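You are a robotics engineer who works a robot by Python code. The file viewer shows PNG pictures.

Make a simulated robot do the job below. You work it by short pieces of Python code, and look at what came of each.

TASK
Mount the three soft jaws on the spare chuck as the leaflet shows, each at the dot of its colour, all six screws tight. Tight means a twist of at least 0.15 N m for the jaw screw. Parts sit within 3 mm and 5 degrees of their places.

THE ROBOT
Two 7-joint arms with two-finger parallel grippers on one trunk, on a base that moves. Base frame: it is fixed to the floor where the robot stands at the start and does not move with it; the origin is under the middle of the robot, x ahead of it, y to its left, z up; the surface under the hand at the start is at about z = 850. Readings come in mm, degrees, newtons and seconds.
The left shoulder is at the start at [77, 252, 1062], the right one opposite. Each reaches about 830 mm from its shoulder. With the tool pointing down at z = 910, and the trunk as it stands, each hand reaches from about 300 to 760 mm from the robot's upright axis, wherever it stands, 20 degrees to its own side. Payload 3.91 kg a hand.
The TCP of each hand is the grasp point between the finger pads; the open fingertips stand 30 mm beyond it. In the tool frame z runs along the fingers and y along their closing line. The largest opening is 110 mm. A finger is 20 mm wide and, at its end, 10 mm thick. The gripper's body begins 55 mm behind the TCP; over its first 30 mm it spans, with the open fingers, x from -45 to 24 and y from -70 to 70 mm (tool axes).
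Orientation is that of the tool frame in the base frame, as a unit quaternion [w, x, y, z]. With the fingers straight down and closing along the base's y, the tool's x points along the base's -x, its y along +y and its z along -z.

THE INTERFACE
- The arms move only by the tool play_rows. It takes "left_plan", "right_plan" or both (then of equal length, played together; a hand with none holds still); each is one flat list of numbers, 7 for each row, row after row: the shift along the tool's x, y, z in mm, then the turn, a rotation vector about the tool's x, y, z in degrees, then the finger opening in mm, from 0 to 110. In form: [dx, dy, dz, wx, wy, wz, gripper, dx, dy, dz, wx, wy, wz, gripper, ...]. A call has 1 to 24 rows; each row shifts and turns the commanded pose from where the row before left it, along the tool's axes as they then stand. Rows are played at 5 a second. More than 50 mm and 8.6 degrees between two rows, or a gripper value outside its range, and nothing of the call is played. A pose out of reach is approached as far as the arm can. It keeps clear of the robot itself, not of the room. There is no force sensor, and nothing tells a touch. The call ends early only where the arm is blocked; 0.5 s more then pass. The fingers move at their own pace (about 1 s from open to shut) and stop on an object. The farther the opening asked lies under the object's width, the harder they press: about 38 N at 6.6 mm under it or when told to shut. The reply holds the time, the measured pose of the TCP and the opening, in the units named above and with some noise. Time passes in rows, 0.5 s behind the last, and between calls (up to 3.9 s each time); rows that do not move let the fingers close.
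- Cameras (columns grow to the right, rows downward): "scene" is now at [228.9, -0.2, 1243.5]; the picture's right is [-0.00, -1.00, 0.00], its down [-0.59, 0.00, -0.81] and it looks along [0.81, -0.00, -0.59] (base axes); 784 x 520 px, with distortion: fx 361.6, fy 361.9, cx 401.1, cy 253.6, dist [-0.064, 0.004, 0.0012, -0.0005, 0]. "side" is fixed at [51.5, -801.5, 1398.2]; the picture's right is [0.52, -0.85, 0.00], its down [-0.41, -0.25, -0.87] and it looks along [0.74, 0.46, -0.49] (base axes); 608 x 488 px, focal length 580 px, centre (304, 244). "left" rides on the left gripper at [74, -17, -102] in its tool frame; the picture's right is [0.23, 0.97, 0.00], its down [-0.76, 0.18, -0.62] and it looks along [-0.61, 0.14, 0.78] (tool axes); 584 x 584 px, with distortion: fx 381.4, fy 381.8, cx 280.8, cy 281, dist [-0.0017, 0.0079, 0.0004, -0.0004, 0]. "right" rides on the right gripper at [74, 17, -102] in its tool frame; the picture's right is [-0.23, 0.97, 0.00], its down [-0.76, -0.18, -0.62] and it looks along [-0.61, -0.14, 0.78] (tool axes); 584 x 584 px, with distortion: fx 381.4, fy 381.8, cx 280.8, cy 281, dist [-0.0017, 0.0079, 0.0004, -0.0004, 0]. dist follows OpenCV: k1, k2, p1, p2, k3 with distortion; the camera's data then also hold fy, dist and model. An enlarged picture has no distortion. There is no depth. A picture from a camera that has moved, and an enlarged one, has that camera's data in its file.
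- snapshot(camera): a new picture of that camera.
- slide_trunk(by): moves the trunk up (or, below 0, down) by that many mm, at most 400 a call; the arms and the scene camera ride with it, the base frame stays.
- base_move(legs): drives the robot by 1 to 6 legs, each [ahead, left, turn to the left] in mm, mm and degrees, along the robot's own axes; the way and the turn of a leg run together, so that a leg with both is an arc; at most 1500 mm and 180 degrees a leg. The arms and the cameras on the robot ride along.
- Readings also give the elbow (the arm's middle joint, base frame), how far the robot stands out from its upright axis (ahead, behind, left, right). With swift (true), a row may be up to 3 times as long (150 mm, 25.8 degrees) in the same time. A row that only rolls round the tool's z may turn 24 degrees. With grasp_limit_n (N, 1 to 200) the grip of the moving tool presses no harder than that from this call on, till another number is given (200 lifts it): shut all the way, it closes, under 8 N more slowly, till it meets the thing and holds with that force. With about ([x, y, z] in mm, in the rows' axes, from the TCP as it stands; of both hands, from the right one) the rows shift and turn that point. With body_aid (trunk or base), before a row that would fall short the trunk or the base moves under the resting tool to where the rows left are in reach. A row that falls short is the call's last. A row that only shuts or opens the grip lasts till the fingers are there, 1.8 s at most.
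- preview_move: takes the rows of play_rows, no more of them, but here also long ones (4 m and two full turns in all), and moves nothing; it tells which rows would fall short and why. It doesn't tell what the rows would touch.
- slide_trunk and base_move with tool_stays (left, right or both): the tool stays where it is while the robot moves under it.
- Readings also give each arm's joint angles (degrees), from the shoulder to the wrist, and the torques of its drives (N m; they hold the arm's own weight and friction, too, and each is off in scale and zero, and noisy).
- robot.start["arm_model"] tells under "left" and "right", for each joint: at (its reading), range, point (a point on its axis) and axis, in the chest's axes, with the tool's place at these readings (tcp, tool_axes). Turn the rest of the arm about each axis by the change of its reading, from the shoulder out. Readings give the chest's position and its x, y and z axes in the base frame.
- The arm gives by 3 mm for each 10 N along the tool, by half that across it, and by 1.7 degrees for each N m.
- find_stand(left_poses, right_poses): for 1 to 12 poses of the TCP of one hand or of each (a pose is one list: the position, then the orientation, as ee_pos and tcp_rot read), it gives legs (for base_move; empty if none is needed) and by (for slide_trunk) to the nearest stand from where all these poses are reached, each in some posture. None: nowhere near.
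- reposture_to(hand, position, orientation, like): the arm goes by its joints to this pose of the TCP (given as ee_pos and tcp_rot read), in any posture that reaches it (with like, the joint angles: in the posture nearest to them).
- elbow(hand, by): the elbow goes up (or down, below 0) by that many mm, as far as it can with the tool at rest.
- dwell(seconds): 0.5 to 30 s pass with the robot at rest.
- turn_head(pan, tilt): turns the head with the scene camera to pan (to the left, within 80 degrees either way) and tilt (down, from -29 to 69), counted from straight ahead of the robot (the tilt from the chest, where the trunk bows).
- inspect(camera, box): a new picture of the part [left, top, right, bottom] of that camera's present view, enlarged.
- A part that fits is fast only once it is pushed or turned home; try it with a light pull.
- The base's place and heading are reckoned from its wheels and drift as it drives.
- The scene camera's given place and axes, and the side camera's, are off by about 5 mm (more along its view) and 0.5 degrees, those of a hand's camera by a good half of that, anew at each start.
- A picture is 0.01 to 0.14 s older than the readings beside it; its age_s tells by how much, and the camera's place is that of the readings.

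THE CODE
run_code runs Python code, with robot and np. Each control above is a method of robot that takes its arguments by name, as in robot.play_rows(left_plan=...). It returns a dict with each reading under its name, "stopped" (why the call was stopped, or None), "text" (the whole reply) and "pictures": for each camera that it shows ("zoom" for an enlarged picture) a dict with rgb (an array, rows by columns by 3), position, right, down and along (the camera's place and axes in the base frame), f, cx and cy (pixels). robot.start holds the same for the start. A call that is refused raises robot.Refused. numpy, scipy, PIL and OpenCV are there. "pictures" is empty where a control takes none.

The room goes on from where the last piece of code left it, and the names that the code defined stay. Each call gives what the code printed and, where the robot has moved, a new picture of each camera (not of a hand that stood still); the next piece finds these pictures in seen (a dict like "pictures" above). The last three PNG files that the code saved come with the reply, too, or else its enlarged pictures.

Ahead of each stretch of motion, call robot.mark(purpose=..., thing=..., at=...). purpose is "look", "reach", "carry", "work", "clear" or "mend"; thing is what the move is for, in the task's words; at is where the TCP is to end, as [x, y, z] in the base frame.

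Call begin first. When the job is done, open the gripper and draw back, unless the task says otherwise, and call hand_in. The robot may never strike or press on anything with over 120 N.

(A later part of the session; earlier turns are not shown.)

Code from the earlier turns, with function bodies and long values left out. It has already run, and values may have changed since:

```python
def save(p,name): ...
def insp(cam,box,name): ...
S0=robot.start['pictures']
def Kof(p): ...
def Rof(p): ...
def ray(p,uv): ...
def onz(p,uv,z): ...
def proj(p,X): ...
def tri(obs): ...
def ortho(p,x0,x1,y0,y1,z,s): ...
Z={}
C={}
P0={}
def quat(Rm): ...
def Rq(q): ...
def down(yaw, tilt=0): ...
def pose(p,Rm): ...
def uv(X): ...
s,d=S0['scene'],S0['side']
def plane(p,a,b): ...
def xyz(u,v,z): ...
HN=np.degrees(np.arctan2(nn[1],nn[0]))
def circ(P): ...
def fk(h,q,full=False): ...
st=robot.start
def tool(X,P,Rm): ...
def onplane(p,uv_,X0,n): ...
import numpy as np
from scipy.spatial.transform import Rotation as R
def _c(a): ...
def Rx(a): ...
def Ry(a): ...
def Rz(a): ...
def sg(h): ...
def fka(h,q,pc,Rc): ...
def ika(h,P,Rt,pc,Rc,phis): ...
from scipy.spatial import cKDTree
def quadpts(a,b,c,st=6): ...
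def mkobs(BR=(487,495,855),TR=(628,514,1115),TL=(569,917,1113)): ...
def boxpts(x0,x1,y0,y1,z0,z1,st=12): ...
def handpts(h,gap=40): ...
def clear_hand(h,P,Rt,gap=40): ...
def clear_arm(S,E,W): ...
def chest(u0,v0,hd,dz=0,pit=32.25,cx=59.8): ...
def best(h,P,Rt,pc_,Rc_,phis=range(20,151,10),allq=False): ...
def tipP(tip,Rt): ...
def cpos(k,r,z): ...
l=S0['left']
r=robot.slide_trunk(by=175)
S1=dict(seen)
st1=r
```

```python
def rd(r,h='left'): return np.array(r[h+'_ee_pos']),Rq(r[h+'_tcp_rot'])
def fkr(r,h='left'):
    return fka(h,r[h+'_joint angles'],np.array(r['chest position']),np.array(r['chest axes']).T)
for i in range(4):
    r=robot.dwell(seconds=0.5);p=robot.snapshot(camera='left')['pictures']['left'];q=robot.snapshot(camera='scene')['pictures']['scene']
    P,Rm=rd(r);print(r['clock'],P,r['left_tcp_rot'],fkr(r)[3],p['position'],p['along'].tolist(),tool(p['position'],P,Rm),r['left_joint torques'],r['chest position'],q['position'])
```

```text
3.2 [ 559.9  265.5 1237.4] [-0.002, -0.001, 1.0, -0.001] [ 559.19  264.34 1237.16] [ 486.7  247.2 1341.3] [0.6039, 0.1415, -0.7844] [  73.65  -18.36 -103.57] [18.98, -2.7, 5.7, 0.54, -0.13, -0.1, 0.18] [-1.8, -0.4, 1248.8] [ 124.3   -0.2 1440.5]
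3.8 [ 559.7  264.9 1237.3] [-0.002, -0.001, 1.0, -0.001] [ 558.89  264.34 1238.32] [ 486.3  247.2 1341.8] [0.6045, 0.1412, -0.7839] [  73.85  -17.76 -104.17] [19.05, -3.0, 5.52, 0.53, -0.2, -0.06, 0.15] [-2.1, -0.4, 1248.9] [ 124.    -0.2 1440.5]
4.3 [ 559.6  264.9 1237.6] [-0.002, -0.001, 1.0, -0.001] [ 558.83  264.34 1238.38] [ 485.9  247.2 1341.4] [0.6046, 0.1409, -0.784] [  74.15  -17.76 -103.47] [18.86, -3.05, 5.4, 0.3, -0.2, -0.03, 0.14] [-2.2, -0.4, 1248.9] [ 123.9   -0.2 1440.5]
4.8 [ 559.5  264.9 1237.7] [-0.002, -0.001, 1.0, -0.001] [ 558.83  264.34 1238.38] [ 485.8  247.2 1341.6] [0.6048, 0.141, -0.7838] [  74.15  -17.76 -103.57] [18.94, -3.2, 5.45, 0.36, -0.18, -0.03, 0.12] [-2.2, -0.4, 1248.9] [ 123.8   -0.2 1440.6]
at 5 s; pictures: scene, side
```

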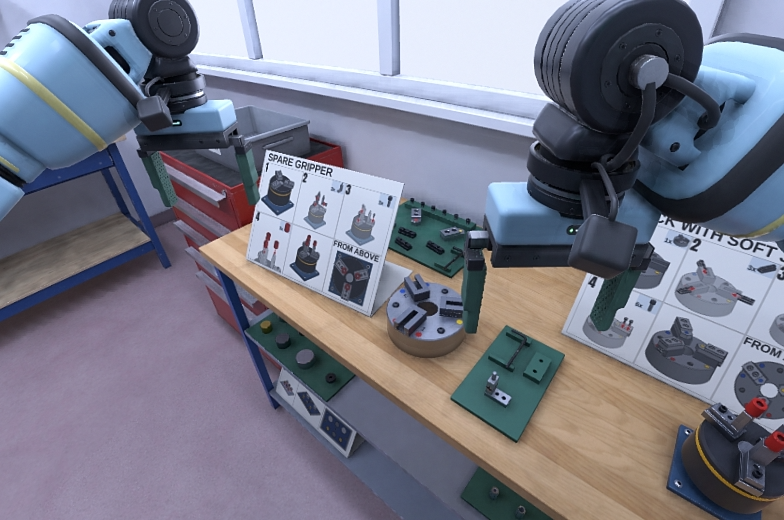

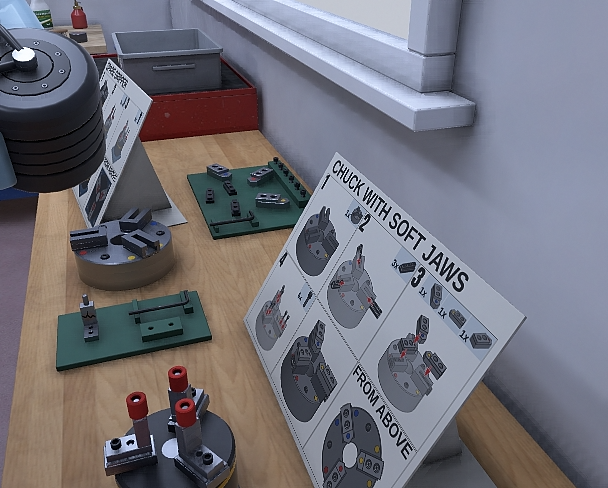

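```python
src=r'''
import numpy as np, cv2
from scipy.optimize import least_squares
from scipy.ndimage import map_coordinates, gaussian_filter
from PIL import Image
def orth(M): U,_,V=np.linalg.svd(M); return U@V
def rv(d): return R.from_rotvec(np.radians(d)).as_matrix()
def corr(p,d):
    q=dict(p);M=orth(Rof(p));q['position']=np.array(p['position'])+M@np.array(d[3:6]);M=M@rv(d[:3])
    q['right'],q['down'],q['along']=M.T;return q
class Mod:
    def __init__(s): s.P=[];s.T=[];s.O=[];s.tag=[]
    def seg(s,a,b,n,tag=''):
        a=np.array(a,float);b=np.array(b,float);t=np.linspace(0,1,n+2)[1:-1,None]*0.9+0.05
        s.P.append(a+(b-a)*t);s.T.append(np.tile((b-a)/np.linalg.norm(b-a),(n,1)));s.tag+=[tag]*n
    def circ(s,c,r,n,tag='',a0=0,a1=360):
        a=np.radians(np.linspace(a0,a1,n,endpoint=False));s.P.append(np.array(c)+r*np.c_[np.cos(a),np.sin(a),0*a]);s.T.append(np.c_[-np.sin(a),np.cos(a),0*a]);s.tag+=[tag]*n
    def poly(s,xy,z,ns,tag=''):
        for i,n in enumerate(ns):
            if n: s.seg((*xy[i],z),(*xy[(i+1)%len(xy)],z),n,tag)
    def prism(s,xy,z0,z1):
        xy=np.array(xy,float);e=np.roll(xy,-1,0)-xy;n=np.c_[e[:,1],-e[:,0],0*e[:,0]];n/=np.linalg.norm(n,axis=1)[:,None]
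        if n[0,:2]@(xy[0]-xy.mean(0))<0: n=-n
        d=(n[:,:2]*xy).sum(1);s.O.append((np.vstack([n,[0,0,1],[0,0,-1]]),np.r_[d,z1,-z0]))
    def box(s,x0,x1,y0,y1,z0,z1): s.prism([(x0,y0),(x1,y0),(x1,y1),(x0,y1)],z0,z1)
    def cyl(s,c,r,z0,z1,n=24): a=np.arange(n)*2*np.pi/n;s.prism(np.c_[c[0]+r*np.cos(a),c[1]+r*np.sin(a)],z0,z1)
    def add(s,m,P=np.zeros(3),Rm=np.eye(3),edges=True):
        P=np.array(P,float)
        if edges: s.P+=[x@Rm.T+P for x in m.P];s.T+=[x@Rm.T for x in m.T];s.tag+=m.tag
        s.O+=[(n@Rm.T,d+(n@Rm.T)@P) for n,d in m.O];return s
    def pts(s): return np.vstack(s.P),np.vstack(s.T)
def visible(X,o,O,eps=0.35):
    D=np.array(o)-X;vis=np.ones(len(X),bool)
    for n,d in O:
        a=(d-eps)[None]-X@n.T;b=D@n.T
        with np.errstate(divide='ignore',invalid='ignore'): t=a/b
        hi=np.where(b>1e-9,t,np.inf).min(1);lo=np.where(b<-1e-9,t,-np.inf).max(1)
        par=((np.abs(b)<=1e-9)&(a<0)).any(1)
        vis&=~((np.maximum(lo,0)<np.minimum(hi,1))&~par)
    return vis
_GC={}
def prep(p):
    k=id(p['rgb'])
    if k not in _GC:
        if len(_GC)>40: _GC.clear()
        im=np.sqrt(p['rgb'].astype(np.float32)/255+0.01)*255
        _GC[k]=(p['rgb'],cv2.GaussianBlur(im,(0,0),0.9))
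    return _GC[k][1]
def search(p,m,k,thr=2.0,mask=None):
    X,T_=m.pts();u=proj(p,X);u2=proj(p,X+T_*0.2);t=u2-u;L=np.linalg.norm(t,axis=1);t/=L[:,None]+1e-9;n=np.c_[-t[:,1],t[:,0]]
    H,W=p['rgb'].shape[:2]
    ok=visible(X,p['position'],m.O)&(u[:,0]>k+3)&(u[:,0]<W-k-4)&(u[:,1]>k+3)&(u[:,1]<H-k-4)&(((X-p['position'])@p['along'])>10)
    if mask is not None: ok&=mask(u)
    idx=np.where(ok)[0]
    if len(idx)==0: return idx,np.zeros((0,2)),np.zeros((0,2)),np.zeros(0)
    im=prep(p);s_=np.arange(-k-1.5,k+1.51,0.5);pr=0
    for w in (-2,-1,0,1,2):
        g=(u[idx,None,:]+s_[None,:,None]*n[idx,None,:]+w*t[idx,None,:]).astype(np.float32)
        pr=pr+cv2.remap(im,g[...,0],g[...,1],cv2.INTER_LINEAR)/5
    G=np.sqrt(((pr[:,2:]-pr[:,:-2])**2).mean(2));s2=s_[1:-1]
    pk=(G[:,1:-1]>=G[:,:-2])&(G[:,1:-1]>G[:,2:]);sc=np.where(pk,np.sqrt(G[:,1:-1])*np.exp(-0.5*(s2[1:-1]/(0.7*k))**2),0)
    j=sc.argmax(1)+1;i=np.arange(len(idx));a,b,c=G[i,j-1],G[i,j],G[i,j+1]
    off=s2[j]+0.5*np.clip(0.5*(a-c)/(a-2*b+c-1e-9),-1,1);good=(b>thr)&(sc.max(1)>0)
    return idx[good],(u[idx]+off[:,None]*n[idx])[good],n[idx][good],np.minimum(b[good]/6,1)**0.5
def efit(x0,views,ks=(12,8,5,3,2.5),prior=None,verbose=True,fs=0.7):
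    # views: list of functions x -> (camera, model)
    x=np.array(x0,float)
    for k in ks:
        obs=[search(*v(x),k,mask=getattr(v,'mask',None)) for v in views]
        def res(y):
            o=[]
            for v,(idx,q,n,w) in zip(views,obs):
                if len(idx)==0: continue
                p,m=v(y);o.append(((proj(p,m.pts()[0][idx])-q)*n).sum(1)*w)
            o=np.concatenate(o);c=max(fs,k/4);o=np.sign(o)*c*np.sqrt(np.log1p((o/c)**2))
            return np.r_[o,prior(y)] if prior else o
        s_=least_squares(res,x,diff_step=None,x_scale=1.0,max_nfev=12,jac='2-point');x=s_.x
    J=s_.jac;sd=np.sqrt(np.diag(np.linalg.pinv(J.T@J)))*max(0.5,np.std(s_.fun))
    if verbose: print('n',[len(o[0]) for o in obs],'rms %.2f'%np.std(s_.fun))
    return x,sd
def overlay(p,m,name=None,col=(255,255,0),img=None,rad=1):
    X,_=m.pts();u=proj(p,X)[visible(X,p['position'],m.O)&(((X-p['position'])@p['along'])>10)]
    im=(np.clip((p['rgb']/255.)**0.7,0,1)*255).astype(np.uint8).copy() if img is None else img
    for a in u:
        if abs(a).max()<3000: cv2.circle(im,(int(a[0]*16),int(a[1]*16)),int(rad*16),col,-1,cv2.LINE_AA,4)
    if name: Image.fromarray(im).save(name)
    return im
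def m_master(D):
    m=Mod();r0,r1,w,rs,s,s2,h,hf,hl=[D[k] for k in 'r0 r1 w rs s s2 h hf hl'.split()];w/=2;s/=2;s2/=2
    m.seg((r0,-w,0),(r0,w,0),10);m.seg((rs,-s,0),(rs,s,0),5)
    for g in (1,-1):
        m.seg((r0,g*w,0),(r1,g*w,0),20);m.seg((rs,g*s,0),(r1-2,g*s,0),16);m.seg((r1,g*w,0),(r1,g*(s+1.5),0),4)
        m.seg((r0,g*w,0),(r0,g*w,-h),6);m.seg((r1,g*w,0),(r1,g*w,-h),6);m.seg((r0,g*w,-h),(r1-4,g*w,-h),10)
        m.seg((r1,g*(s2+D['ch']),-hl),(r1,g*(s2+D['ch']),-hf),4)
        m.seg((r1,g*(s+1.5),-hl),(r1,g*s2,-hl),2)
        m.box(rs,r1,*sorted((g*s,g*w)),-hl,0);m.box(rs,r1,*sorted((g*s2,g*w)),-hf,-hl+1)
    m.seg((r1,-s2,-hf),(r1,s2,-hf),6);m.seg((r0,-w,-h),(r0,w,-h),8)
    m.box(r0,rs+0.5,-w,w,-h,0);m.box(r0,r1,-w,w,-h,-hf);return m
def m_chuck(D):
    # origin: centre, at the height of the master jaws' tops; x: the red slot
    m=Mod();h=D['h'];j=m_master(D)
    for a in (0,120,240):
        m.add(j,Rm=Rz(a))
        for g in (1,-1): m.circ(Rz(a)@[D['dx'],g*D['dy'],-h+0.1],D['dr'],12,'dot')
        b=Rz(a+60)@[D['br'],0,0];m.cyl(b,7,-h,-h+4,8)
    m.circ((0,0,-h),D['R'],90,'rim');m.cyl((0,0),D['R'],-h-55,-h,36);return m
'''
open('vis.py','w').write(src);exec(src)
DC=dict(r0=22,r1=86,w=34,rs=33,s=13,s2=20,h=21,hf=18,hl=9,dx=69,dy=28,dr=6,br=62,R=83,ch=0)
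def chuckpt(x,D,a,loc): return np.array(x[:3])+Rz(x[3]+a)@np.array(loc)
# red 0, yellow 120, blue 240
def L(D,n):
    w=D['w']/2;s_=D['s']/2
    return {'i+':(D['r0'],w,0),'i-':(D['r0'],-w,0),'o+':(D['r1'],w,0),'o-':(D['r1'],-w,0),'s+':(D['rs'],s_,0),'s-':(D['rs'],-s_,0),'bo+':(D['r1'],w,-D['h']),'bo-':(D['r1'],-w,-D['h']),'bi+':(D['r0'],w,-D['h']),'bi-':(D['r0'],-w,-D['h']),'d+':(D['dx'],D['dy'],-D['h']),'d-':(D['dx'],-D['dy'],-D['h'])}[n]
MO=[('sc_chuck',0,[(120,'i-',464,268),(120,'i+',468,188),(120,'o-',707,263),(120,'o+',702,206),(120,'s-',512,246),(120,'d-',624,379),(0,'i+',362,292),(0,'i-',249,241),(0,'o+',215,418),(0,'o-',96,364),(0,'s+',295,299),(0,'s-',255,281),(0,'bo+',217,487),(0,'bi+',359,360),(0,'d+',297,469),(240,'i+',259,181),(240,'i-',382,150),(240,'o-',294,44),(240,'o+',181,68),(240,'d+',167,172)]),
('sd_chuck',1,[(0,'o+',39,207),(0,'o-',40,159),(0,'i+',225,178),(0,'i-',219,135),(0,'bo+',51,262),(0,'bi+',234,232),(0,'d+',107,269),(120,'i-',299,186),(120,'i+',388,150),(120,'o-',404,243),(120,'o+',493,203),(120,'bo-',411,299),(120,'d-',351,294),(240,'i+',288,107),(240,'i-',381,115),(240,'o-',453,44),(240,'d-',466,120)]),
('r1_chuck',2,[(0,'d+',349,132),(120,'d-',83,263),(240,'d+',462,413),(0,'i+',313,291),(0,'i-',409,328),(0,'o-',537,186),(0,'o+',437,142),(120,'i-',226,329),(120,'i+',221,412),(120,'o-',31,338),(120,'o+',32,422)])]
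keys='r0 r1 w rs s h dx dy'.split()
def f(y):
    D=dict(DC);D.update(zip(keys,y[4:12]));o=[]
    for k,c,ob in MO:
        p=corr(Z[k],y[12+6*c:18+6*c]);o+=[proj(p,chuckpt(y,D,a,L(D,n)))-(u_,v_) for a,n,u_,v_ in ob]
    return np.r_[np.concatenate(o),y[12:]/np.r_[[.5]*3,[5]*3,[.5]*3,[5]*3,[.3]*3,[3]*3]]
s_=least_squares(f,np.r_[660,-51,928,143.5,[DC[k] for k in keys],np.zeros(18)]);y=s_.x;print(y[:4],dict(zip(keys,y[4:12].round(2))),y[12:].reshape(3,6),np.std(s_.fun))
DC.update(zip(keys,y[4:12]));yc=y.copy()
for (k,c,_),nm in zip(MO,'abc'): overlay(corr(Z[k],y[12+6*c:18+6*c]),Mod().add(m_chuck(DC),y[:3],Rz(y[3])),nm+'.png')
```

```text
[655.78 -47.93 928.34 140.7 ] {'r0': np.float64(26.29), 'r1': np.float64(85.8), 'w': np.float64(34.93), 'rs': np.float64(38.34), 's': np.float64(13.02), 'h': np.float64(21.61), 'dx': np.float64(68.04), 'dy': np.float64(29.07)} [[ 0.34 -0.94  1.51  4.13  4.45 -7.88]
 [ 0.06 -0.29 -0.06  2.34 -2.19  1.32]
 [-0.06 -0.2   0.19  2.22  0.78  1.69]] 2.27476338390063
at 5 s; pictures: a.png, b.png, c.png
```

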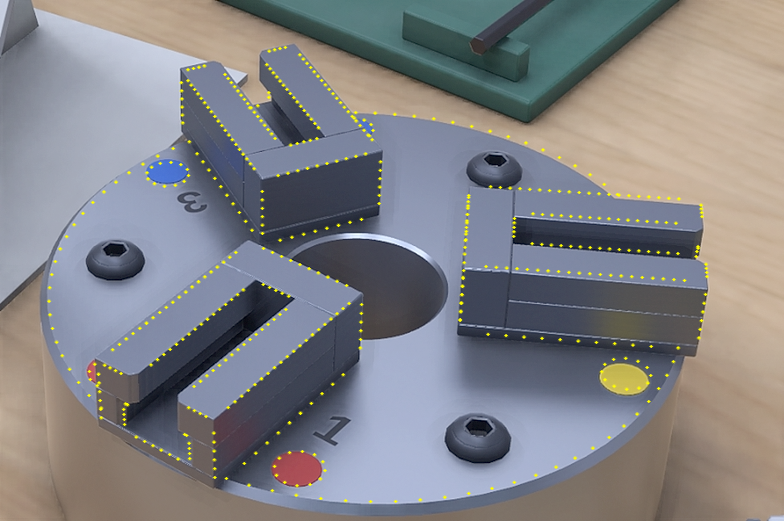

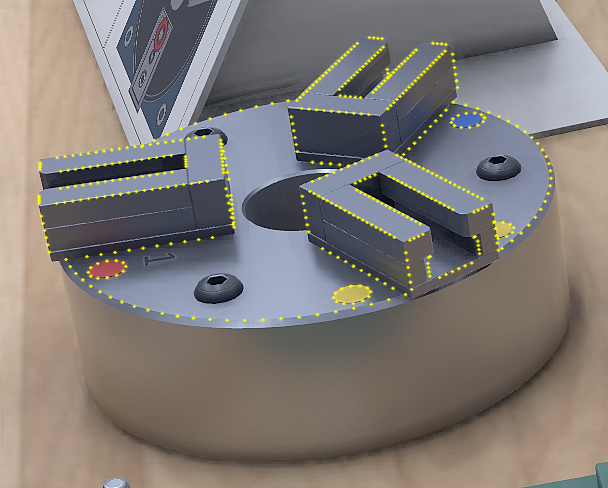

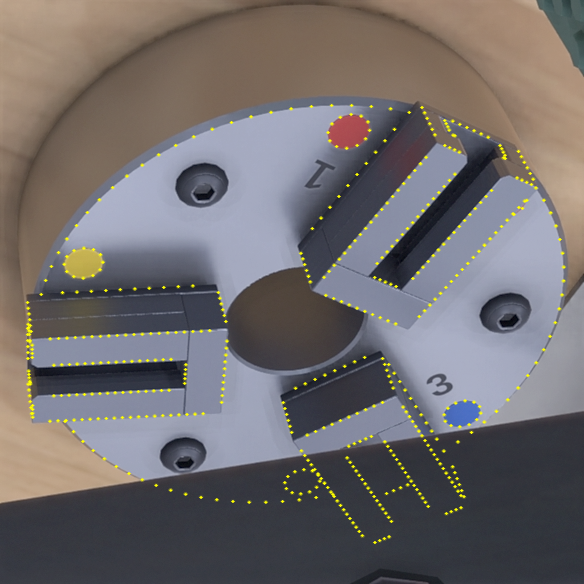

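```python
keys='r0 r1 w rs s h dx dy s2 hf hl dr R'.split();nk=len(keys)
VV=[('sc_chuck',0),('sc1_chuck',0),('sd_chuck',1),('sd_slot',1),('r1_chuck',2)]
def mk(k,c):
    def v(y):
        D=dict(DC);D.update(zip(keys,y[4:4+nk]));return corr(Z[k],y[4+nk+6*c:10+nk+6*c]),Mod().add(m_chuck(D),y[:3],Rz(y[3]))
    if k=='r1_chuck': v.mask=lambda u:u[:,1]<495-u[:,0]*0.155
    if k=='sc1_chuck': v.mask=lambda u:u[:,0]<570
    return v
views=[mk(*a) for a in VV]
sig=np.r_[[.5]*3,[5]*3,[.5]*3,[5]*3,[.3]*3,[3]*3]
y,sd=efit(np.r_[yc[:4],[DC[k] for k in keys],yc[12:]],views,ks=(10,8,6,4,3,2.5),prior=lambda y:y[4+nk:]/sig)
print(y[:4],dict(zip(keys,y[4:4+nk].round(2).tolist())),y[4+nk:].reshape(3,6),sd)
for i,nm in zip((0,3,4),'abc'): overlay(*views[i](y),nm+'.png')
```

```text
n [496, 456, 486, 346, 412] rms 0.35
[656.57 -47.8  928.77 140.92] {'r0': 26.04, 'r1': 85.85, 'w': 35.76, 'rs': 37.97, 's': 11.95, 'h': 21.69, 'dx': 67.94, 'dy': 28.99, 's2': 22.9, 'hf': 18.18, 'hl': 8.72, 'dr': 5.95, 'R': 82.95} [[ 0.22 -0.7   0.4   1.91  3.24 -5.43]
 [ 0.09 -0.12 -0.14  1.07 -2.67 -2.67]
 [-0.19 -0.11  0.    1.71  0.8   2.28]] [1.2  1.19 1.18 0.04 0.02 0.06 0.03 0.04 0.02 0.02 0.05 0.03 0.07 0.05 0.05 0.02 0.06 0.01 0.02 0.03 1.17 1.17 1.15 0.01 0.04 0.02 1.26 1.18 1.23 0.03 0.04
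 0.03 1.15 1.16 1.15]
at 5 s; pictures: a.png, b.png, c.png
```

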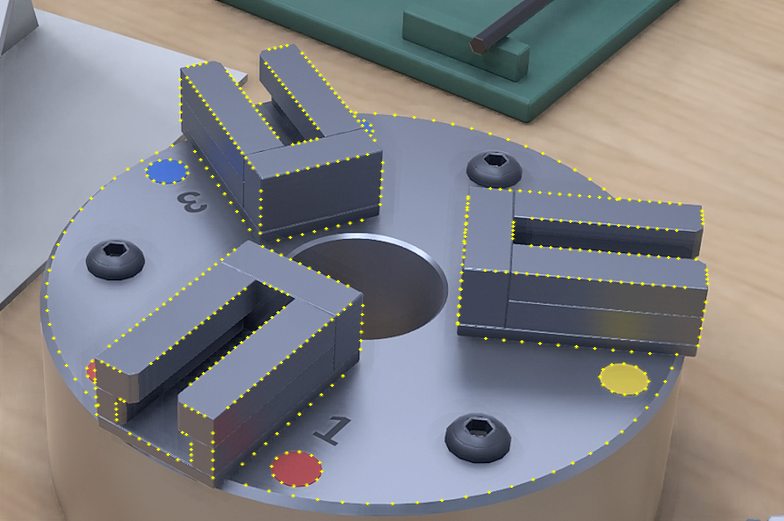

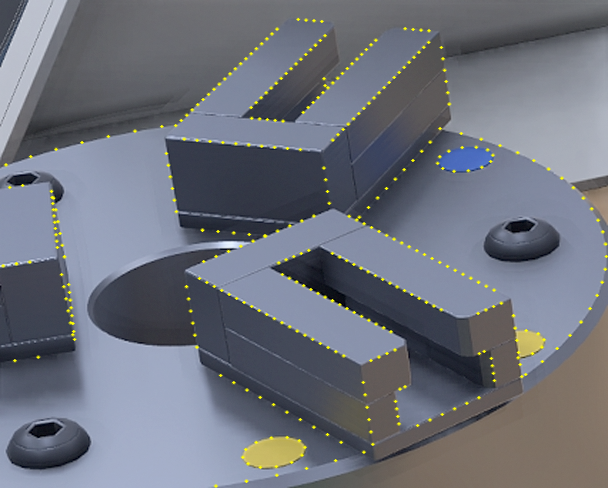

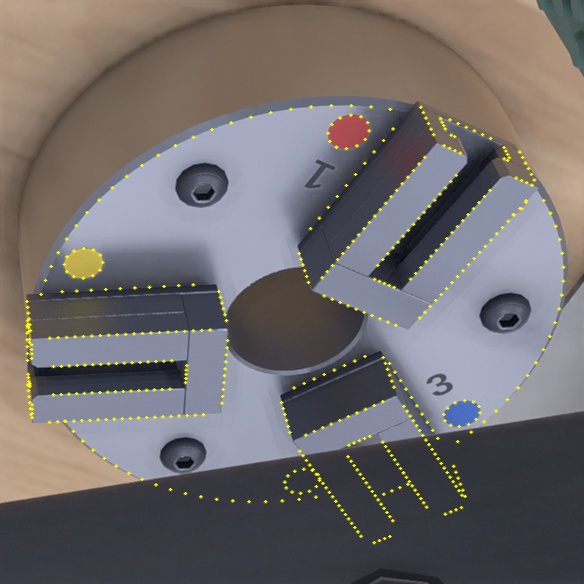

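```python
DC.update(zip(keys,y[4:4+nk]));yc=y.copy();dS,dD,dR=y[4+nk:].reshape(3,6)
src=r'''
def m_nut(D):
    # origin: between the holes, on the underside
    m=Mod();L,wb,hb,Lr,wr,H,p,hr,c=[D[k] for k in 'L wb hb Lr wr H p hr c'.split()];L/=2;wb/=2;Lr/=2;wr/=2;o=D.get('o',0)
    for g in (1,-1):
        m.seg((o-L+c,g*wb,hb),(o+L-c,g*wb,hb),14);m.seg((o-L+c,g*wb,0),(o+L-c,g*wb,0),14,'bot');m.seg((o-Lr+c,g*wr,H),(o+Lr-c,g*wr,H),16)
        m.seg((o-Lr+c,g*wr,hb),(o+Lr-c,g*wr,hb),8)
        m.seg((o+g*L,-wb+c,hb),(o+g*L,wb-c,hb),7);m.seg((o+g*L,-wb+c,0),(o+g*L,wb-c,0),7,'bot');m.seg((o+g*Lr,-wr+c,H),(o+g*Lr,wr-c,H),5)
        m.circ((g*p/2,0,H),hr,16,'hole')
    m.box(o-L,o+L,-wb,wb,0,hb);m.box(o-Lr,o+Lr,-wr,wr,hb-1,H);return m
def m_jaw(D):
    # origin: between the holes, on the seat; +x: the nose
    m=Mod();xr,xs,xn,xt,w,h1,H,p,hr,xd,wt=[D[k] for k in 'xr xs xn xt w h1 H p hr xd wt'.split()];w/=2
    body=[(xr,-w),(xn,-w),(xt,-wt),(xt,wt),(xn,w),(xr,w)];top=[(xr,-w),(xs,-w),(xs,w),(xr,w)]
    m.poly(top,H,[14,9,14,9]);m.poly(body,0,[14,6,0,6,14,8],'bot')
    for g in (1,-1):
        m.seg((xs,g*w,h1),(xn,g*w,h1),4);m.seg((xn,g*w,h1),(xt,g*wt,h1),7);m.seg((xr,g*w,0),(xr,g*w,H),7);m.seg((xn,g*w,0),(xn,g*w,h1),5);m.seg((xs,g*w,h1),(xs,g*w,H),3)
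        m.circ((g*p/2,0,H),hr,20,'hole')
    m.circ((xd,0,h1),D['dr'],14,'dot');m.prism(body,0,h1);m.prism(top,h1-1,H);return m
def m_screw(D,cam=None):
    # origin: centre of the head's top; cam: the camera's place in this frame (for the outline)
    m=Mod();r,h,c=D['r'],D['h'],D['c'];a=np.degrees(np.arctan2(cam[1],cam[0]))
    m.circ((0,0,0),r-c,10,'rim',a+110,a+265);m.circ((0,0,-h),r-D['cb'],10,'bot',a-65,a+80)
    for rr,z0,z1,n,tg in ((r,-c,-h+c,6,'side'),(D['rs'],-h-0.5,-h-D['show'],D.get('ns',3),'shank')):
        b=np.degrees(np.arccos(rr/np.hypot(cam[0],cam[1])))
        for g in (1,-1): e=Rz(a+g*b)@[rr,0,0];m.seg(e+[0,0,z0],e+[0,0,z1],n,tg)
    m.cyl((0,0),r-0.05,-h,-c,32);return m
'''
open('vis.py','a').write(src);exec(src)
DN=dict(L=56,wb=19,hb=8,Lr=53,wr=11,H=15,p=22,hr=4.2,c=1.2,o=0)
DJ=dict(xr=-24,xs=24,xn=34,xt=47,w=28,h1=14,H=21,p=22,hr=7.2,xd=32,dr=4,wt=0.5)
DS=dict(r=6.5,h=8,c=0.6,cb=0.3,rs=4,show=6)
sc,sa,sb,sk=[corr(Z['sc_parts'],dS),corr(Z['sd_a'],dD),corr(Z['sd_b'],dD),corr(Z['sd_key'],dD)]
mp={id(Z['sc_parts']):sc,id(Z['sd_a']):sa,id(Z['sd_b']):sb,id(Z['sd_key']):sk,id(Z['sc_key']):corr(Z['sc_key'],dS)}
for k,o in C.items():
    X,r=tri([(mp[id(p)],u_) for p,u_ in o]);P0[k]=X;print(k,X,r[0].round(1),end='; ')
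def ini(a,b,z): c=(a+b)/2;return [c[0],c[1],np.degrees(np.arctan2(*(b-a)[1::-1]))]
bh=onz(sa,[(151,87),(192,105)],P0['r_rear'][2])
x0=np.r_[ini(P0['nA2'],P0['nA1'],0),ini(P0['nB2'],P0['nB1'],0),ini(P0['nC2'],P0['nC1'],0),ini(P0['r_rear'],P0['r_front'],0),ini(P0['y_rear'],P0['y_front'],0),ini(bh[0],bh[1],0),P0['nA1'][2],P0['r_rear'][2]]
kn='L wb hb Lr wr H p hr o'.split();kj='xr xs xn xt w h1 H p hr xd dr'.split()
def scene_parts(y):
    Dn=dict(DN);Dn.update(zip(kn,y[20:29]));Dj=dict(DJ);Dj.update(zip(kj,y[29:40]));m=Mod();a=m_nut(Dn);b=m_jaw(Dj)
    for i in range(3): m.add(a,(y[3*i],y[3*i+1],y[18]-Dn['H']),Rz(y[3*i+2]))
    for i in range(3,6): m.add(b,(y[3*i],y[3*i+1],y[19]-Dj['H']),Rz(y[3*i+2]))
    return m
def mk(k,c):
    v=lambda y:(corr(Z[k],y[40+6*c:46+6*c]),scene_parts(y))
    if k=='sc_parts': v.mask=lambda u:u[:,0]>85-u[:,1]*0.24
    if k=='sc1_parts': v.mask=lambda u:(u[:,0]>195-u[:,1]*0.25)&(u[:,0]<565)
    return v
views=[mk(*a) for a in [('sc_parts',0),('sc1_parts',0),('sd_a',1),('sd_b',1)]]
d0=np.r_[dS,dD]
y,sd=efit(np.r_[x0,[DN[k] for k in kn],[DJ[k] for k in kj],d0],views,ks=(12,9,6,4,3,2.5),prior=lambda y:(y[40:]-d0)/np.r_[[.05]*3,[.5]*3,[.05]*3,[.5]*3])
print(y[:18].reshape(6,3),y[18:20],dict(zip(kn,y[20:29].round(2).tolist())),dict(zip(kj,y[29:40].round(2).tolist())),y[40:].reshape(2,6))
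for i,nm in zip((0,2,3),'abc'): overlay(*views[i](y),nm+'.png')
```

```text
s0 [1170.69  -28.3   893.47] 0.2; s1 [1144.2   -60.9   893.58] 0.2; s2 [1117.15  -93.52  893.94] 0.1; s3 [1090.64 -125.76  893.8 ] 0.2; s4 [1064.19 -158.27  893.84] 0.0; s5 [1037.46 -190.46  893.94] 0.0; r_rear [1105.75  -39.56  885.06] 0.1; r_front [1084.7   -37.99  884.53] 0.2; r_dot [1063.47  -37.35  877.11] 0.2; y_rear [ 983.95 -123.57  884.66] 0.3; y_front [ 991.72 -143.89  885.05] 0.1; b_dot [1052.12   35.81  877.08] 0.1; nA1 [1014.15   -1.6   875.68] 0.1; nA2 [1001.12  -19.47  875.62] 0.1; nB1 [959.43   8.4  875.34] 0.0; nB2 [942.35  -5.86 875.42] 0.1; nC1 [938.37 -78.96 875.41] 0.0; nC2 [921.91 -93.47 875.39] 0.0; k_long [ 828.43 -101.59  875.54] 0.4; k_short [ 918.36 -134.31  876.38] 0.3; k_dot [ 864.18 -131.46  879.16] 0.0; mat_top [ 816.28 -119.25  860.59] 0.3; rack_top [1012.49 -195.95  878.17] 0.1; rack_bot [1012.12 -196.12  861.47] 0.1; rack_top2 [1170.93   -3.41  878.41] 0.2; y_c1 [ 964.17 -115.91  885.12] 0.2; y_c2 [ 990.82 -104.34  884.78] 0.0; y_c3 [ 984.27 -161.7   884.5 ] 1.0; y_c4 [1008.64 -151.31  885.5 ] 0.4; y_bot [ 963.1  -116.3   863.83] 0.0; n [735, 697, 822, 323] rms 0.37
[[1007.73  -10.88   53.2 ]
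 [ 950.64    0.9    39.91]
 [ 930.08  -86.64   41.07]
 [1095.02  -39.36  177.43]
 [ 987.43 -134.13  -67.58]
 [1060.25   66.45 -105.2 ]] [874.55 883.89] {'L': 55.83, 'wb': 18.89, 'hb': 7.05, 'Lr': 55.44, 'wr': 11.11, 'H': 13.89, 'p': 22.01, 'hr': 3.88, 'o': 0.32} {'xr': -25.98, 'xs': 24.04, 'xn': 37.01, 'xt': 45.83, 'w': 30.22, 'h1': 13.13, 'H': 21.11, 'p': 21.97, 'hr': 7.01, 'xd': 31.24, 'dr': 5.04} [[ 0.18 -0.66  0.43  1.67  3.28 -5.49]
 [ 0.05 -0.13 -0.13  1.31 -2.64 -2.71]]
at 5 s; pictures: a.png, b.png, c.png
```

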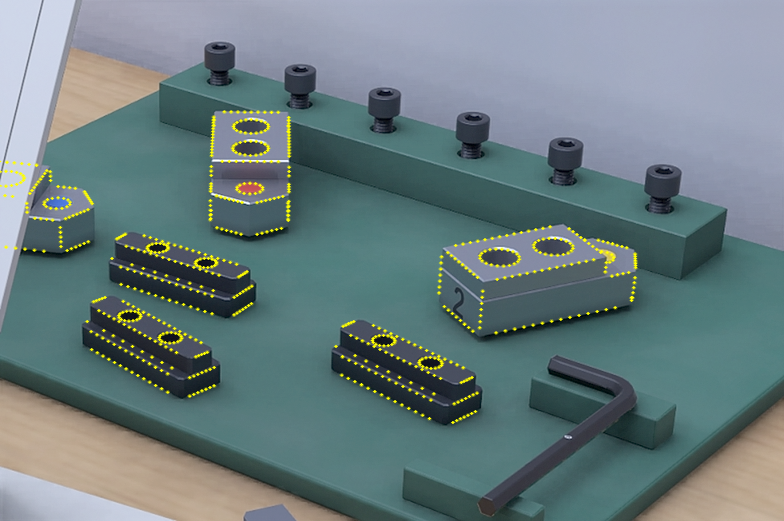

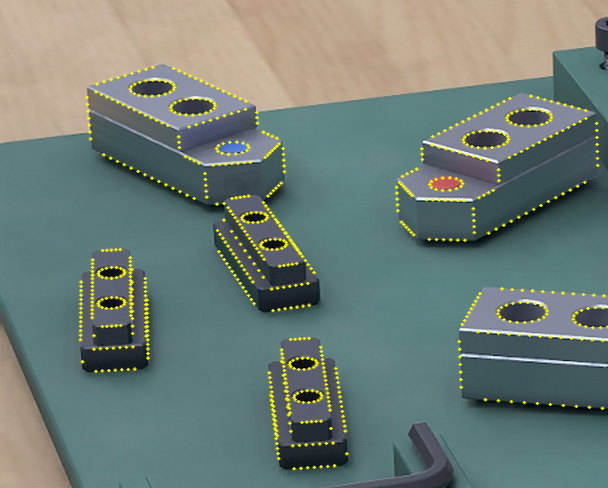

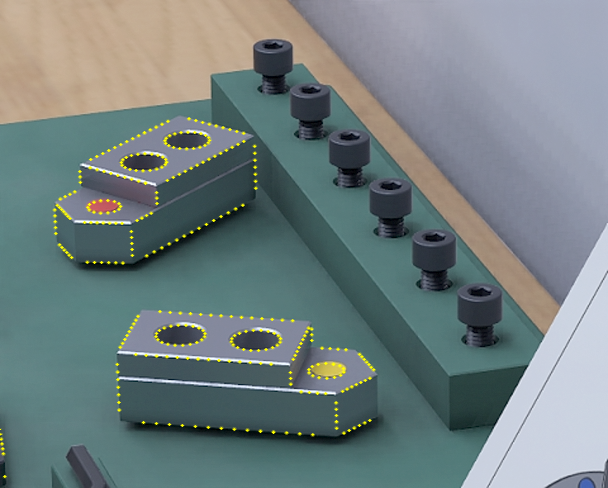

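```python
yp=y.copy();dS,dD=y[40:].reshape(2,6)
DN.update(L=55.9,wb=18.9,hb=7.0,Lr=55.6,wr=11.05,H=14,p=22,hr=3.9,o=0);DJ.update(zip(kj,y[29:40]));DJ.update(w=30.1,H=21.05,p=22)
s,d=corr(S0['scene'],dS),corr(S0['side'],dD)
zl,ze=corr(Z['lf'],dS),corr(Z['edge'],dD)
TRp,r=tri([(zl,(450,43)),(ze,(312,62))]);print('TR',uv(TRp),r)
TLp,r=tri([(s,(232,76)),(d,(109,59))]);print('TL',uv(TLp),r)
BRp=onz(zl,(341,497),853);print('BR',uv(BRp))
print('base back',uv(tri([(zl,(478,370)),(ze,(418,436))])[0]),'strut',uv(onz(ze,(371,388),855)))
print('chuck',uv(yc[:3]),yc[3]-HN)
for i,nm in enumerate('nA nB nC jr jy jb'.split()): print(nm,uv(np.r_[yp[3*i:3*i+2],0])[:2],yp[3*i+2]-HN)
OBS=mkobs(uv(BRp),uv(TRp),uv(TLp));KT=cKDTree(OBS)
CC=uv(yc[:3])[:2];SL={'r':yc[3]-HN,'y':yc[3]-HN+120-360,'b':yc[3]-HN-120}
def clear_arm(S,E,W):
    t=np.linspace(0,1,11)[:,None];A=np.vstack([S+(E-S)*t,E+(W-E)*t]);r=np.r_[np.full(11,65),np.linspace(68,55,11)]
    return (KT.query(A)[0]-r).min()
for t in (25,30,35,40,45):
    print(t,[np.round(clear_hand('left',tipP(cpos('b',rr,912),down(SL['b'],t)),down(SL['b'],t),25)) for rr in (135,145)])
```

```text
TR [ 627.15  516.32 1114.23] [0.3 0.3]
TL [ 565.34  925.   1116.12] [1.35 1.35]
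BR [477.99 493.25 853.  ]
base back [666.88 521.93 850.74] strut [645.3  599.92 855.  ]
chuck [536.07 382.1  928.77] 180.56447001633353
nA [782.91 634.57] 92.84237044053279
nB [731.44 607.22] 79.55333289665771
nC [771.46 526.69] 80.70982167816626
jr [868.3  668.33] 217.07799700689162
jy [845.92 526.72] -27.93714798969293
jb [774.02 727.63] -65.55252883208279
25 [array([  3., 976.]), array([  2., 976.])]
30 [array([  8., 969.]), array([  2., 969.])]
35 [array([ 13., 956.]), array([  5., 956.])]
40 [array([ 17., 942.]), array([  9., 942.])]
45 [array([ 21., 929.]), array([ 12., 929.])]
at 5 s; pictures: none, as the robot has not moved
```

```python
T3=[('nA',(783,622,862),93,37),('nA',(783,622,862),93,0),('nA',(783,646,862),-87,0),('nB',(731,595,862),80,37),('nB',(731,595,862),80,0),('nB',(731,619,862),-100,0),('nC',(771,538,862),81,37),('nC',(771,515,862),81,0),('nC',(771,538,862),-99,0),
('jr',(868,668,870),37,0),('jr',(868,668,870),37,20),('jy',(846,527,870),-28,0),('jy',(846,527,870),-28,20),('jy',(846,527,870),152,0),('jb',(774,728,870),114,0),('jb',(774,728,870),-66,0),
('s0',(920,723,886),0,25),('s0',(920,723,886),-30,25),('s5',(920,515,886),0,25),('s5',(920,515,886),-30,25),('key',(750,450,868),0,0),('key',(750,450,868),180,0),
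('ib',cpos('b',130,913),60.6,37),('iy',cpos('y',132,913),-59,0),('iy',cpos('y',132,913),121,0),('iy',cpos('y',132,913),-59,37),('ir',cpos('r',132,913),0.6,0),('ir',cpos('r',132,913),180.6,0),('ir',cpos('r',132,913),180.6,37),
('pb',cpos('b',66,936),60.6,0),('pb',cpos('b',66,936),-119,0),('py',cpos('y',66,936),121,0),('py',cpos('y',66,936),-59,0),('pr',cpos('r',66,936),180.6,0),('pr',cpos('r',66,936),0.6,0),
('sr',cpos('r',77,952),0,25),('sy',cpos('y',77,952),-30,25),('sb',cpos('b',77,952),30,25),('kr',cpos('r',77,1035),0,0),('ky',cpos('y',77,1035),0,0),('kb',cpos('b',77,1035),0,0)]
def stand(hd,sv,u0=88):
    pc_,Rc_=chest(u0,0,hd,175.5,11.25,-2.2);v0=sv-(pc_+Rc_@[20,252,0])[1];pc_[1]+=v0;return pc_,Rc_,v0
def bestn(P,Rt,pc_,Rc_):
    b=[x for x in best('left',P,Rt,pc_,Rc_,range(0,131,10),True) if x[2][5]<0]
    return b[0] if b else None
for hd in (-50,-62,-75):
  for sv in (720,770,820):
    pc_,Rc_,v0=stand(hd,sv);b=[bestn(tipP(p,down(y_,t)),down(y_,t),pc_,Rc_) for n,p,y_,t in T3]
    print(hd,round(v0),(pc_+Rc_@[20,252,0]).round(),' '.join(n[0]+':'+('x' if x is None else '%d'%x[0]) for n,x in zip(T3,b)))
pc_,Rc_,v0=stand(-65,780)
for n,p,y_,t in T3:
    b=[x for x in best('left',tipP(p,down(y_,t)),down(y_,t),pc_,Rc_,range(0,131,10),True) if x[2][5]<0]
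    print(n,y_,t,(b[0][1],b[0][2].round(0),round(b[0][3]),round(b[0][4]),'ok phi',sorted(x[1] for x in b if x[4]>10)) if b else None)
```

```text
-50 571 [ 292.  720. 1245.] nA:6 nA:14 nA:13 nB:-4 nB:9 nB:8 nC:-5 nC:17 nC:18 jr:13 jr:19 jy:15 jy:18 jy:9 jb:16 jb:25 s0:15 s0:19 s5:16 s5:19 key:11 key:11 ib:-15 iy:23 iy:23 iy:12 ir:24 ir:24 ir:11 pb:4 pb:13 py:25 py:25 pr:25 pr:25 sr:21 sy:25 sb:18 kr:25 ky:25 kb:25
-50 621 [ 292.  770. 1245.] nA:1 nA:17 nA:16 nB:-6 nB:13 nB:12 nC:-15 nC:16 nC:18 jr:13 jr:21 jy:12 jy:19 jy:6 jb:7 jb:23 s0:18 s0:20 s5:14 s5:15 key:9 key:9 ib:0 iy:24 iy:18 iy:12 ir:25 ir:25 ir:12 pb:5 pb:15 py:25 py:25 pr:25 pr:25 sr:25 sy:25 sb:19 kr:25 ky:25 kb:25
-50 671 [ 292.  820. 1245.] nA:-12 nA:18 nA:19 nB:-11 nB:16 nB:15 nC:x nC:12 nC:15 jr:13 jr:21 jy:x jy:16 jy:x jb:1 jb:20 s0:20 s0:21 s5:1 s5:10 key:3 key:3 ib:4 iy:x iy:x iy:14 ir:25 ir:25 ir:14 pb:8 pb:16 py:25 py:25 pr:25 pr:25 sr:25 sy:25 sb:23 kr:25 ky:25 kb:25
-62 617 [ 319.  720. 1245.] nA:11 nA:22 nA:25 nB:1 nB:18 nB:21 nC:2 nC:20 nC:21 jr:13 jr:25 jy:19 jy:20 jy:16 jb:10 jb:25 s0:25 s0:23 s5:21 s5:20 key:16 key:16 ib:x iy:21 iy:21 iy:9 ir:22 ir:22 ir:9 pb:0 pb:12 py:25 py:25 pr:25 pr:25 sr:18 sy:25 sb:14 kr:22 ky:25 kb:23
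-62 667 [ 319.  770. 1245.] nA:12 nA:16 nA:24 nB:0 nB:14 nB:23 nC:-4 nC:20 nC:21 jr:13 jr:19 jy:19 jy:19 jy:15 jb:4 jb:25 s0:25 s0:23 s5:23 s5:23 key:15 key:15 ib:x iy:23 iy:22 iy:10 ir:25 ir:25 ir:9 pb:0 pb:12 py:24 py:24 pr:25 pr:25 sr:23 sy:25 sb:16 kr:25 ky:25 kb:25
-62 717 [ 319.  820. 1245.] nA:5 nA:12 nA:21 nB:-3 nB:12 nB:20 nC:-19 nC:21 nC:20 jr:13 jr:19 jy:17 jy:20 jy:12 jb:0 jb:25 s0:23 s0:23 s5:15 s5:20 key:11 key:11 ib:0 iy:25 iy:13 iy:11 ir:25 ir:25 ir:10 pb:3 pb:14 py:24 py:24 pr:25 pr:25 sr:25 sy:25 sb:18 kr:25 ky:25 kb:25
-75 672 [ 336.  720. 1245.] nA:7 nA:24 nA:25 nB:2 nB:15 nB:25 nC:8 nC:23 nC:25 jr:13 jr:25 jy:19 jy:25 jy:19 jb:-11 jb:-11 s0:25 s0:23 s5:20 s5:22 key:19 key:19 ib:x iy:22 iy:22 iy:8 ir:22 ir:22 ir:8 pb:-11 pb:11 py:24 py:24 pr:20 pr:20 sr:17 sy:22 sb:11 kr:21 ky:25 kb:21
-75 722 [ 336.  770. 1245.] nA:8 nA:15 nA:25 nB:3 nB:13 nB:25 nC:2 nC:16 nC:22 jr:13 jr:25 jy:19 jy:25 jy:19 jb:2 jb:25 s0:25 s0:23 s5:22 s5:18 key:17 key:17 ib:x iy:21 iy:21 iy:8 ir:25 ir:25 ir:8 pb:-10 pb:11 py:23 py:23 pr:25 pr:25 sr:20 sy:25 sb:13 kr:25 ky:25 kb:24
-75 772 [ 336.  820. 1245.] nA:11 nA:14 nA:25 nB:0 nB:10 nB:25 nC:-9 nC:18 nC:20 jr:13 jr:24 jy:19 jy:20 jy:18 jb:8 jb:25 s0:25 s0:23 s5:21 s5:23 key:15 key:15 ib:-15 iy:25 iy:17 iy:9 ir:25 ir:25 ir:9 pb:0 pb:11 py:22 py:22 pr:25 pr:25 sr:25 sy:25 sb:16 kr:25 ky:25 kb:25
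nA 93 37 (50, array([  99.,   54., -132.,   59.,  100.,  -87.,  160.]), 12, 28, 'ok phi', [40, 50, 60])
nA 93 0 (50, array([-45., 106.,  15.,  85., 106., -49., 157.]), 15, 75, 'ok phi', [50, 60, 60, 70, 80])
nA -87 0 (50, array([-36., 104.,   5.,  87., 105., -49., -24.]), 30, 77, 'ok phi', [50, 60, 70, 80])
nB 80 37 (60, array([  98.,   57., -124.,   77.,   87.,  -90.,  167.]), 5, 1, 'ok phi', [])
nB 80 0 (50, array([-43., 109.,  13.,  95., 100., -47., 158.]), 14, 46, 'ok phi', [50, 60, 70, 80])
nB -100 0 (50, array([-35., 107.,   5.,  98.,  98., -47., -23.]), 31, 49, 'ok phi', [50, 60, 70, 80])
nC 81 37 (50, array([  96.,   42., -131.,   51.,   99.,  -87.,  154.]), 16, -9, 'ok phi', [])
nC 81 0 (70, array([  93.,   68., -109.,   75.,   94.,  -64.,  153.]), 19, 40, 'ok phi', [50, 60, 70, 80])
nC -99 0 (70, array([  93.,   71., -109.,   78.,   93.,  -64.,  -27.]), 38, 42, 'ok phi', [50, 60, 70, 80])
jr 37 0 (70, array([ 77.,  81., -91.,  63.,  98., -66.,  83.]), 49, 28, 'ok phi', [40, 50, 60, 70, 80])
jr 37 20 (70, array([ 81.,  81., -97.,  78.,  71., -68., 107.]), 47, 39, 'ok phi', [50, 60, 70, 80])
jy -28 0 (60, array([  98.,   61., -120.,   52.,  110.,  -63.,   24.]), 27, 39, 'ok phi', [50, 60, 70, 80])
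jy -28 20 (70, array([  90.,   74., -106.,   79.,   75.,  -49.,   51.]), 41, 40, 'ok phi', [60, 70, 80])
jy 152 0 (60, array([  98.,   61., -120.,   52.,  110.,  -63., -156.]), 16, 39, 'ok phi', [50, 60, 70, 80])
jb 114 0 (40, array([  0., 107., -39.,  94., 110., -40., 169.]), 3, 86, 'ok phi', [10, 20, 30, 40, 50])
jb -66 0 (40, array([  0., 107., -39.,  94., 110., -40., -11.]), 40, 86, 'ok phi', [10, 20, 30, 40, 50, 60, 70, 80, 80])
s0 0 25 (40, array([-20., 104., -19.,  79.,  85., -31.,  71.]), 43, 55, 'ok phi', [40, 50, 60, 70, 70, 80])
s0 -30 25 (50, array([ 21.,  97., -52.,  77., 102., -27.,  17.]), 50, 47, 'ok phi', [0, 30, 40, 50, 60, 70, 70, 80, 80])
s5 0 25 (60, array([  99.,   61., -122.,   57.,   82.,  -51.,   72.]), 25, 47, 'ok phi', [50, 60, 70, 80])
s5 -30 25 (60, array([ 100.,   67., -123.,   61.,   92.,  -39.,   35.]), 24, 47, 'ok phi', [50, 60, 70, 80])
key 0 0 (60, array([ 104.,   55., -126.,   69.,  105.,  -59.,   74.]), 21, 32, 'ok phi', [50, 60, 70, 80])
key 180 0 (60, array([ 104.,   55., -126.,   69.,  105.,  -59., -106.]), 21, 32, 'ok phi', [50, 60, 70, 80])
ib 60.6 37 None
iy -59 0 (60, array([ 105.,   27., -123.,   56.,  112.,  -66.,   30.]), 24, 56, 'ok phi', [40, 50, 60, 70, 80, 90])
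iy 121 0 (60, array([ 105.,   27., -123.,   56.,  112.,  -66., -150.]), 22, 56, 'ok phi', [40, 50, 60, 70, 80, 90])
iy -59 37 (60, array([ 109.,   41., -130.,   95.,   47.,  -43.,   89.]), 17, 19, 'ok phi', [50, 60])
ir 0.6 0 (70, array([ 108.,   34., -118.,  109.,   87.,  -65.,  140.]), 29, 74, 'ok phi', [40, 50, 60, 70, 80])
ir 180.6 0 (70, array([ 108.,   34., -118.,  109.,   87.,  -65.,  -40.]), 29, 74, 'ok phi', [40, 50, 60, 70, 80])
ir 180.6 37 (60, array([ 109.,   41., -130.,   95.,  141.,  -48.,  -94.]), 17, 19, 'ok phi', [50, 60])
pb 60.6 0 (90, array([ 85.,  61., -85., 107.,  80., -83., 172.]), 0, 1, 'ok phi', [60, 80])
pb -119 0 (70, array([ 115.,   57., -124.,  107.,   91.,  -67.,   -6.]), 23, 24, 'ok phi', [60, 70, 80])
py 121 0 (70, array([ 107.,   40., -115.,   81.,   98.,  -69., -135.]), 32, 48, 'ok phi', [50, 60, 70, 80])
py -59 0 (70, array([ 107.,   40., -115.,   81.,   98.,  -69.,   45.]), 32, 48, 'ok phi', [50, 60, 70, 80])
pr 180.6 0 (70, array([ 111.,   42., -118.,  106.,   91.,  -67.,  -52.]), 29, 69, 'ok phi', [50, 60, 70, 80, 90])
pr 0.6 0 (70, array([ 111.,   42., -118.,  106.,   91.,  -67.,  128.]), 29, 69, 'ok phi', [50, 60, 70, 80, 90])
sr 0 25 (70, array([ 110.,   30., -117.,  111.,   75.,  -87.,  148.]), 24, 95, 'ok phi', [40, 50, 60, 70, 80, 90])
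sy -30 25 (70, array([ 109.,   41., -118.,   99.,   66.,  -70.,  101.]), 29, 60, 'ok phi', [50, 60, 70, 80])
sb 30 25 (80, array([ 101.,   49., -106.,  108.,   74.,  -98.,  155.]), 17, 33, 'ok phi', [50, 60, 70, 80])
kr 0 0 (70, array([ 124.,   42., -117.,  109.,  102.,  -74.,  127.]), 30, 138, 'ok phi', [40, 50, 60, 70, 80, 90, 100])
ky 0 0 (70, array([ 118.,   39., -116.,   80.,  106.,  -78.,  102.]), 31, 117, 'ok phi', [50, 60, 70, 80, 90, 100])
kb 0 0 (80, array([ 121.,   63., -112.,  110.,   96.,  -82.,  110.]), 33, 95, 'ok phi', [60, 70, 80, 90, 100])
at 5 s; pictures: none, as the robot has not moved
```

```python
def drawarm(im,p,r,h,rads=(65,68,55)):
    S,E,W,P,*_=fkr(r,h)
    for X,rr in [(E+(W-E)*t,rads[1]+(rads[2]-rads[1])*t) for t in (0,.25,.5,.75,1)]+[(S+(E-S)*t,rads[0]) for t in (0.4,0.7)]:
        v=X-p['position'];dd=np.linalg.norm(v);v/=dd
        if v@p['along']<0.3: continue
        a=np.cross(v,[0,0,1]);a/=np.linalg.norm(a);b=np.cross(v,a);t=np.linspace(0,2*np.pi,40)[:,None]
        u_=proj(p,X+(a*np.cos(t)+b*np.sin(t))*rr/np.sqrt(1-(rr/dd)**2));cv2.polylines(im,[u_.astype(np.int32)],True,(255,255,0),1)
im=S1['scene']['rgb'].copy();[drawarm(im,corr(S1['scene'],dS),st1,h) for h in ('left','right')];Image.fromarray(im).save('a.png')
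im=S0['side']['rgb'].copy();drawarm(im,corr(S0['side'],dD),st,'right');Image.fromarray(im).save('b.png')
def standR(hd,su,sv,dz=175.5,pit=11.25,cx=-2.2):
    pc_,Rc_=chest(0,0,hd,dz,pit,cx);o=np.array([su,sv,0])-(pc_+Rc_@[20,-252,0]);o[2]=0;return pc_+o,Rc_,o
TM=[('nA',(783,622,862),93,0),('nA',(783,646,862),93,37),('nB',(731,595,862),80,0),('nB',(731,619,862),80,37),('nC',(771,538,862),81,37),('nC',(771,515,862),81,0),
('jr',(868,668,870),37,0),('jr',(868,668,870),37,25),('jy',(846,527,870),-28,0),('jy',(846,527,870),152,0),('jb',(774,728,870),114,0),('jb',(774,728,870),114,20),('jb',(774,728,870),114,35),
('s0',(920,723,886),30,25),('s0',(920,723,886),55,35),('s5',(920,515,886),20,25),('s5',(920,515,886),55,35),('key',(750,450,868),0,0)]
def summ(p,y_,t,pc_,Rc_):
    Rt=down(y_,t);P=tipP(p,Rt);b=[x for x in best('right',P,Rt,pc_,Rc_,range(0,151,10),True) if x[2][5]>0 and x[3]>4]
    if not b: return 'x'
    ok=[x[1] for x in b if x[4]>10];return '%d[%s]'%(max(x[4] for x in b),'%d-%d'%(min(ok),max(ok)) if ok else '')
for hd in (60,80):
  for sv in (250,300,350,420,500):
    pc_,Rc_,o=standR(hd,0,sv);pc_[0]+=95-o[0]
    print(hd,round(o[1]),(pc_+Rc_@[20,-252,0]).round(),' '.join(n+':'+summ(p,y_,t,pc_,Rc_) for n,p,y_,t in TM))
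```

```text
60 361 [ 322.  250. 1245.] nA:19[40-100] nA:89[50-150] nB:8[] nB:53[60-150] nC:125[60-150] nC:72[50-150] jr:x jr:17[40-120] jy:39[50-150] jy:39[50-150] jb:x jb:x jb:x s0:x s0:x s5:51[50-150] s5:58[50-150] key:87[60-140]
60 411 [ 322.  300. 1245.] nA:35[50-130] nA:88[50-150] nB:10[130-130] nB:53[60-150] nC:125[40-150] nC:72[100-150] jr:x jr:34[50-140] jy:39[50-150] jy:39[50-150] jb:-23[] jb:9[] jb:16[40-120] s0:x s0:-10[] s5:51[60-150] s5:58[60-150] key:87[50-140]
60 461 [ 322.  350. 1245.] nA:44[50-130] nA:85[50-150] nB:8[] nB:52[50-150] nC:125[40-150] nC:71[60-140] jr:x jr:43[50-140] jy:39[50-150] jy:39[50-150] jb:21[50-60] jb:30[50-80] jb:32[50-130] s0:11[40-40] s0:31[40-50] s5:51[50-150] s5:58[40-150] key:87[50-140]
60 531 [ 322.  420. 1245.] nA:43[60-120] nA:75[40-150] nB:5[] nB:48[40-150] nC:121[30-150] nC:64[50-140] jr:x jr:43[60-130] jy:39[50-150] jy:39[50-150] jb:47[50-70] jb:47[50-90] jb:41[50-130] s0:42[50-80] s0:46[50-50] s5:51[40-140] s5:58[30-150] key:83[40-130]
60 611 [ 322.  500. 1245.] nA:48[50-90] nA:58[30-140] nB:-5[] nB:40[20-140] nC:110[0-150] nC:56[40-140] jr:x jr:46[50-100] jy:39[40-140] jy:39[40-140] jb:48[60-80] jb:40[60-80] jb:33[60-100] s0:46[50-80] s0:49[50-60] s5:51[30-120] s5:58[20-150] key:75[10-130]
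80 277 [ 346.  250. 1245.] nA:38[50-140] nA:97[50-150] nB:13[140-140] nB:55[50-150] nC:125[30-150] nC:75[120-150] jr:x jr:40[50-150] jy:39[50-150] jy:39[50-150] jb:x jb:-6[] jb:21[40-140] s0:x s0:x s5:51[40-150] s5:58[30-150] key:87[40-140]
80 327 [ 346.  300. 1245.] nA:48[60-150] nA:96[40-150] nB:14[140-140] nB:53[50-150] nC:125[10-150] nC:74[120-140] jr:x jr:51[50-150] jy:39[40-150] jy:39[40-150] jb:14[40-50] jb:32[50-100] jb:44[40-150] s0:-7[] s0:39[40-40] s5:51[30-150] s5:58[20-150] key:87[0-130]
80 377 [ 346.  350. 1245.] nA:57[50-140] nA:92[30-150] nB:11[140-140] nB:52[30-150] nC:125[0-150] nC:72[110-140] jr:10[80-80] jr:57[50-140] jy:39[30-150] jy:39[30-150] jb:41[50-70] jb:50[50-120] jb:55[50-150] s0:39[50-90] s0:9[] s5:51[30-150] s5:58[0-150] key:87[0-130]
80 447 [ 346.  420. 1245.] nA:66[40-140] nA:83[0-150] nB:9[] nB:50[0-150] nC:123[20-150] nC:71[0-140] jr:27[50-100] jr:64[40-140] jy:39[0-150] jy:39[0-150] jb:52[60-80] jb:70[40-120] jb:67[30-140] s0:46[40-100] s0:49[30-140] s5:51[0-140] s5:58[0-150] key:84[90-130]
80 527 [ 346.  500. 1245.] nA:78[0-110] nA:66[0-150] nB:42[0-10] nB:43[90-150] nC:113[90-150] nC:54[90-140] jr:27[50-90] jr:78[0-120] jy:39[0-150] jy:39[0-150] jb:78[40-80] jb:73[30-90] jb:69[20-120] s0:46[30-90] s0:48[20-40] s5:51[90-120] s5:58[0-150] key:77[90-130]
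at 5 s; pictures: a.png, b.png
```

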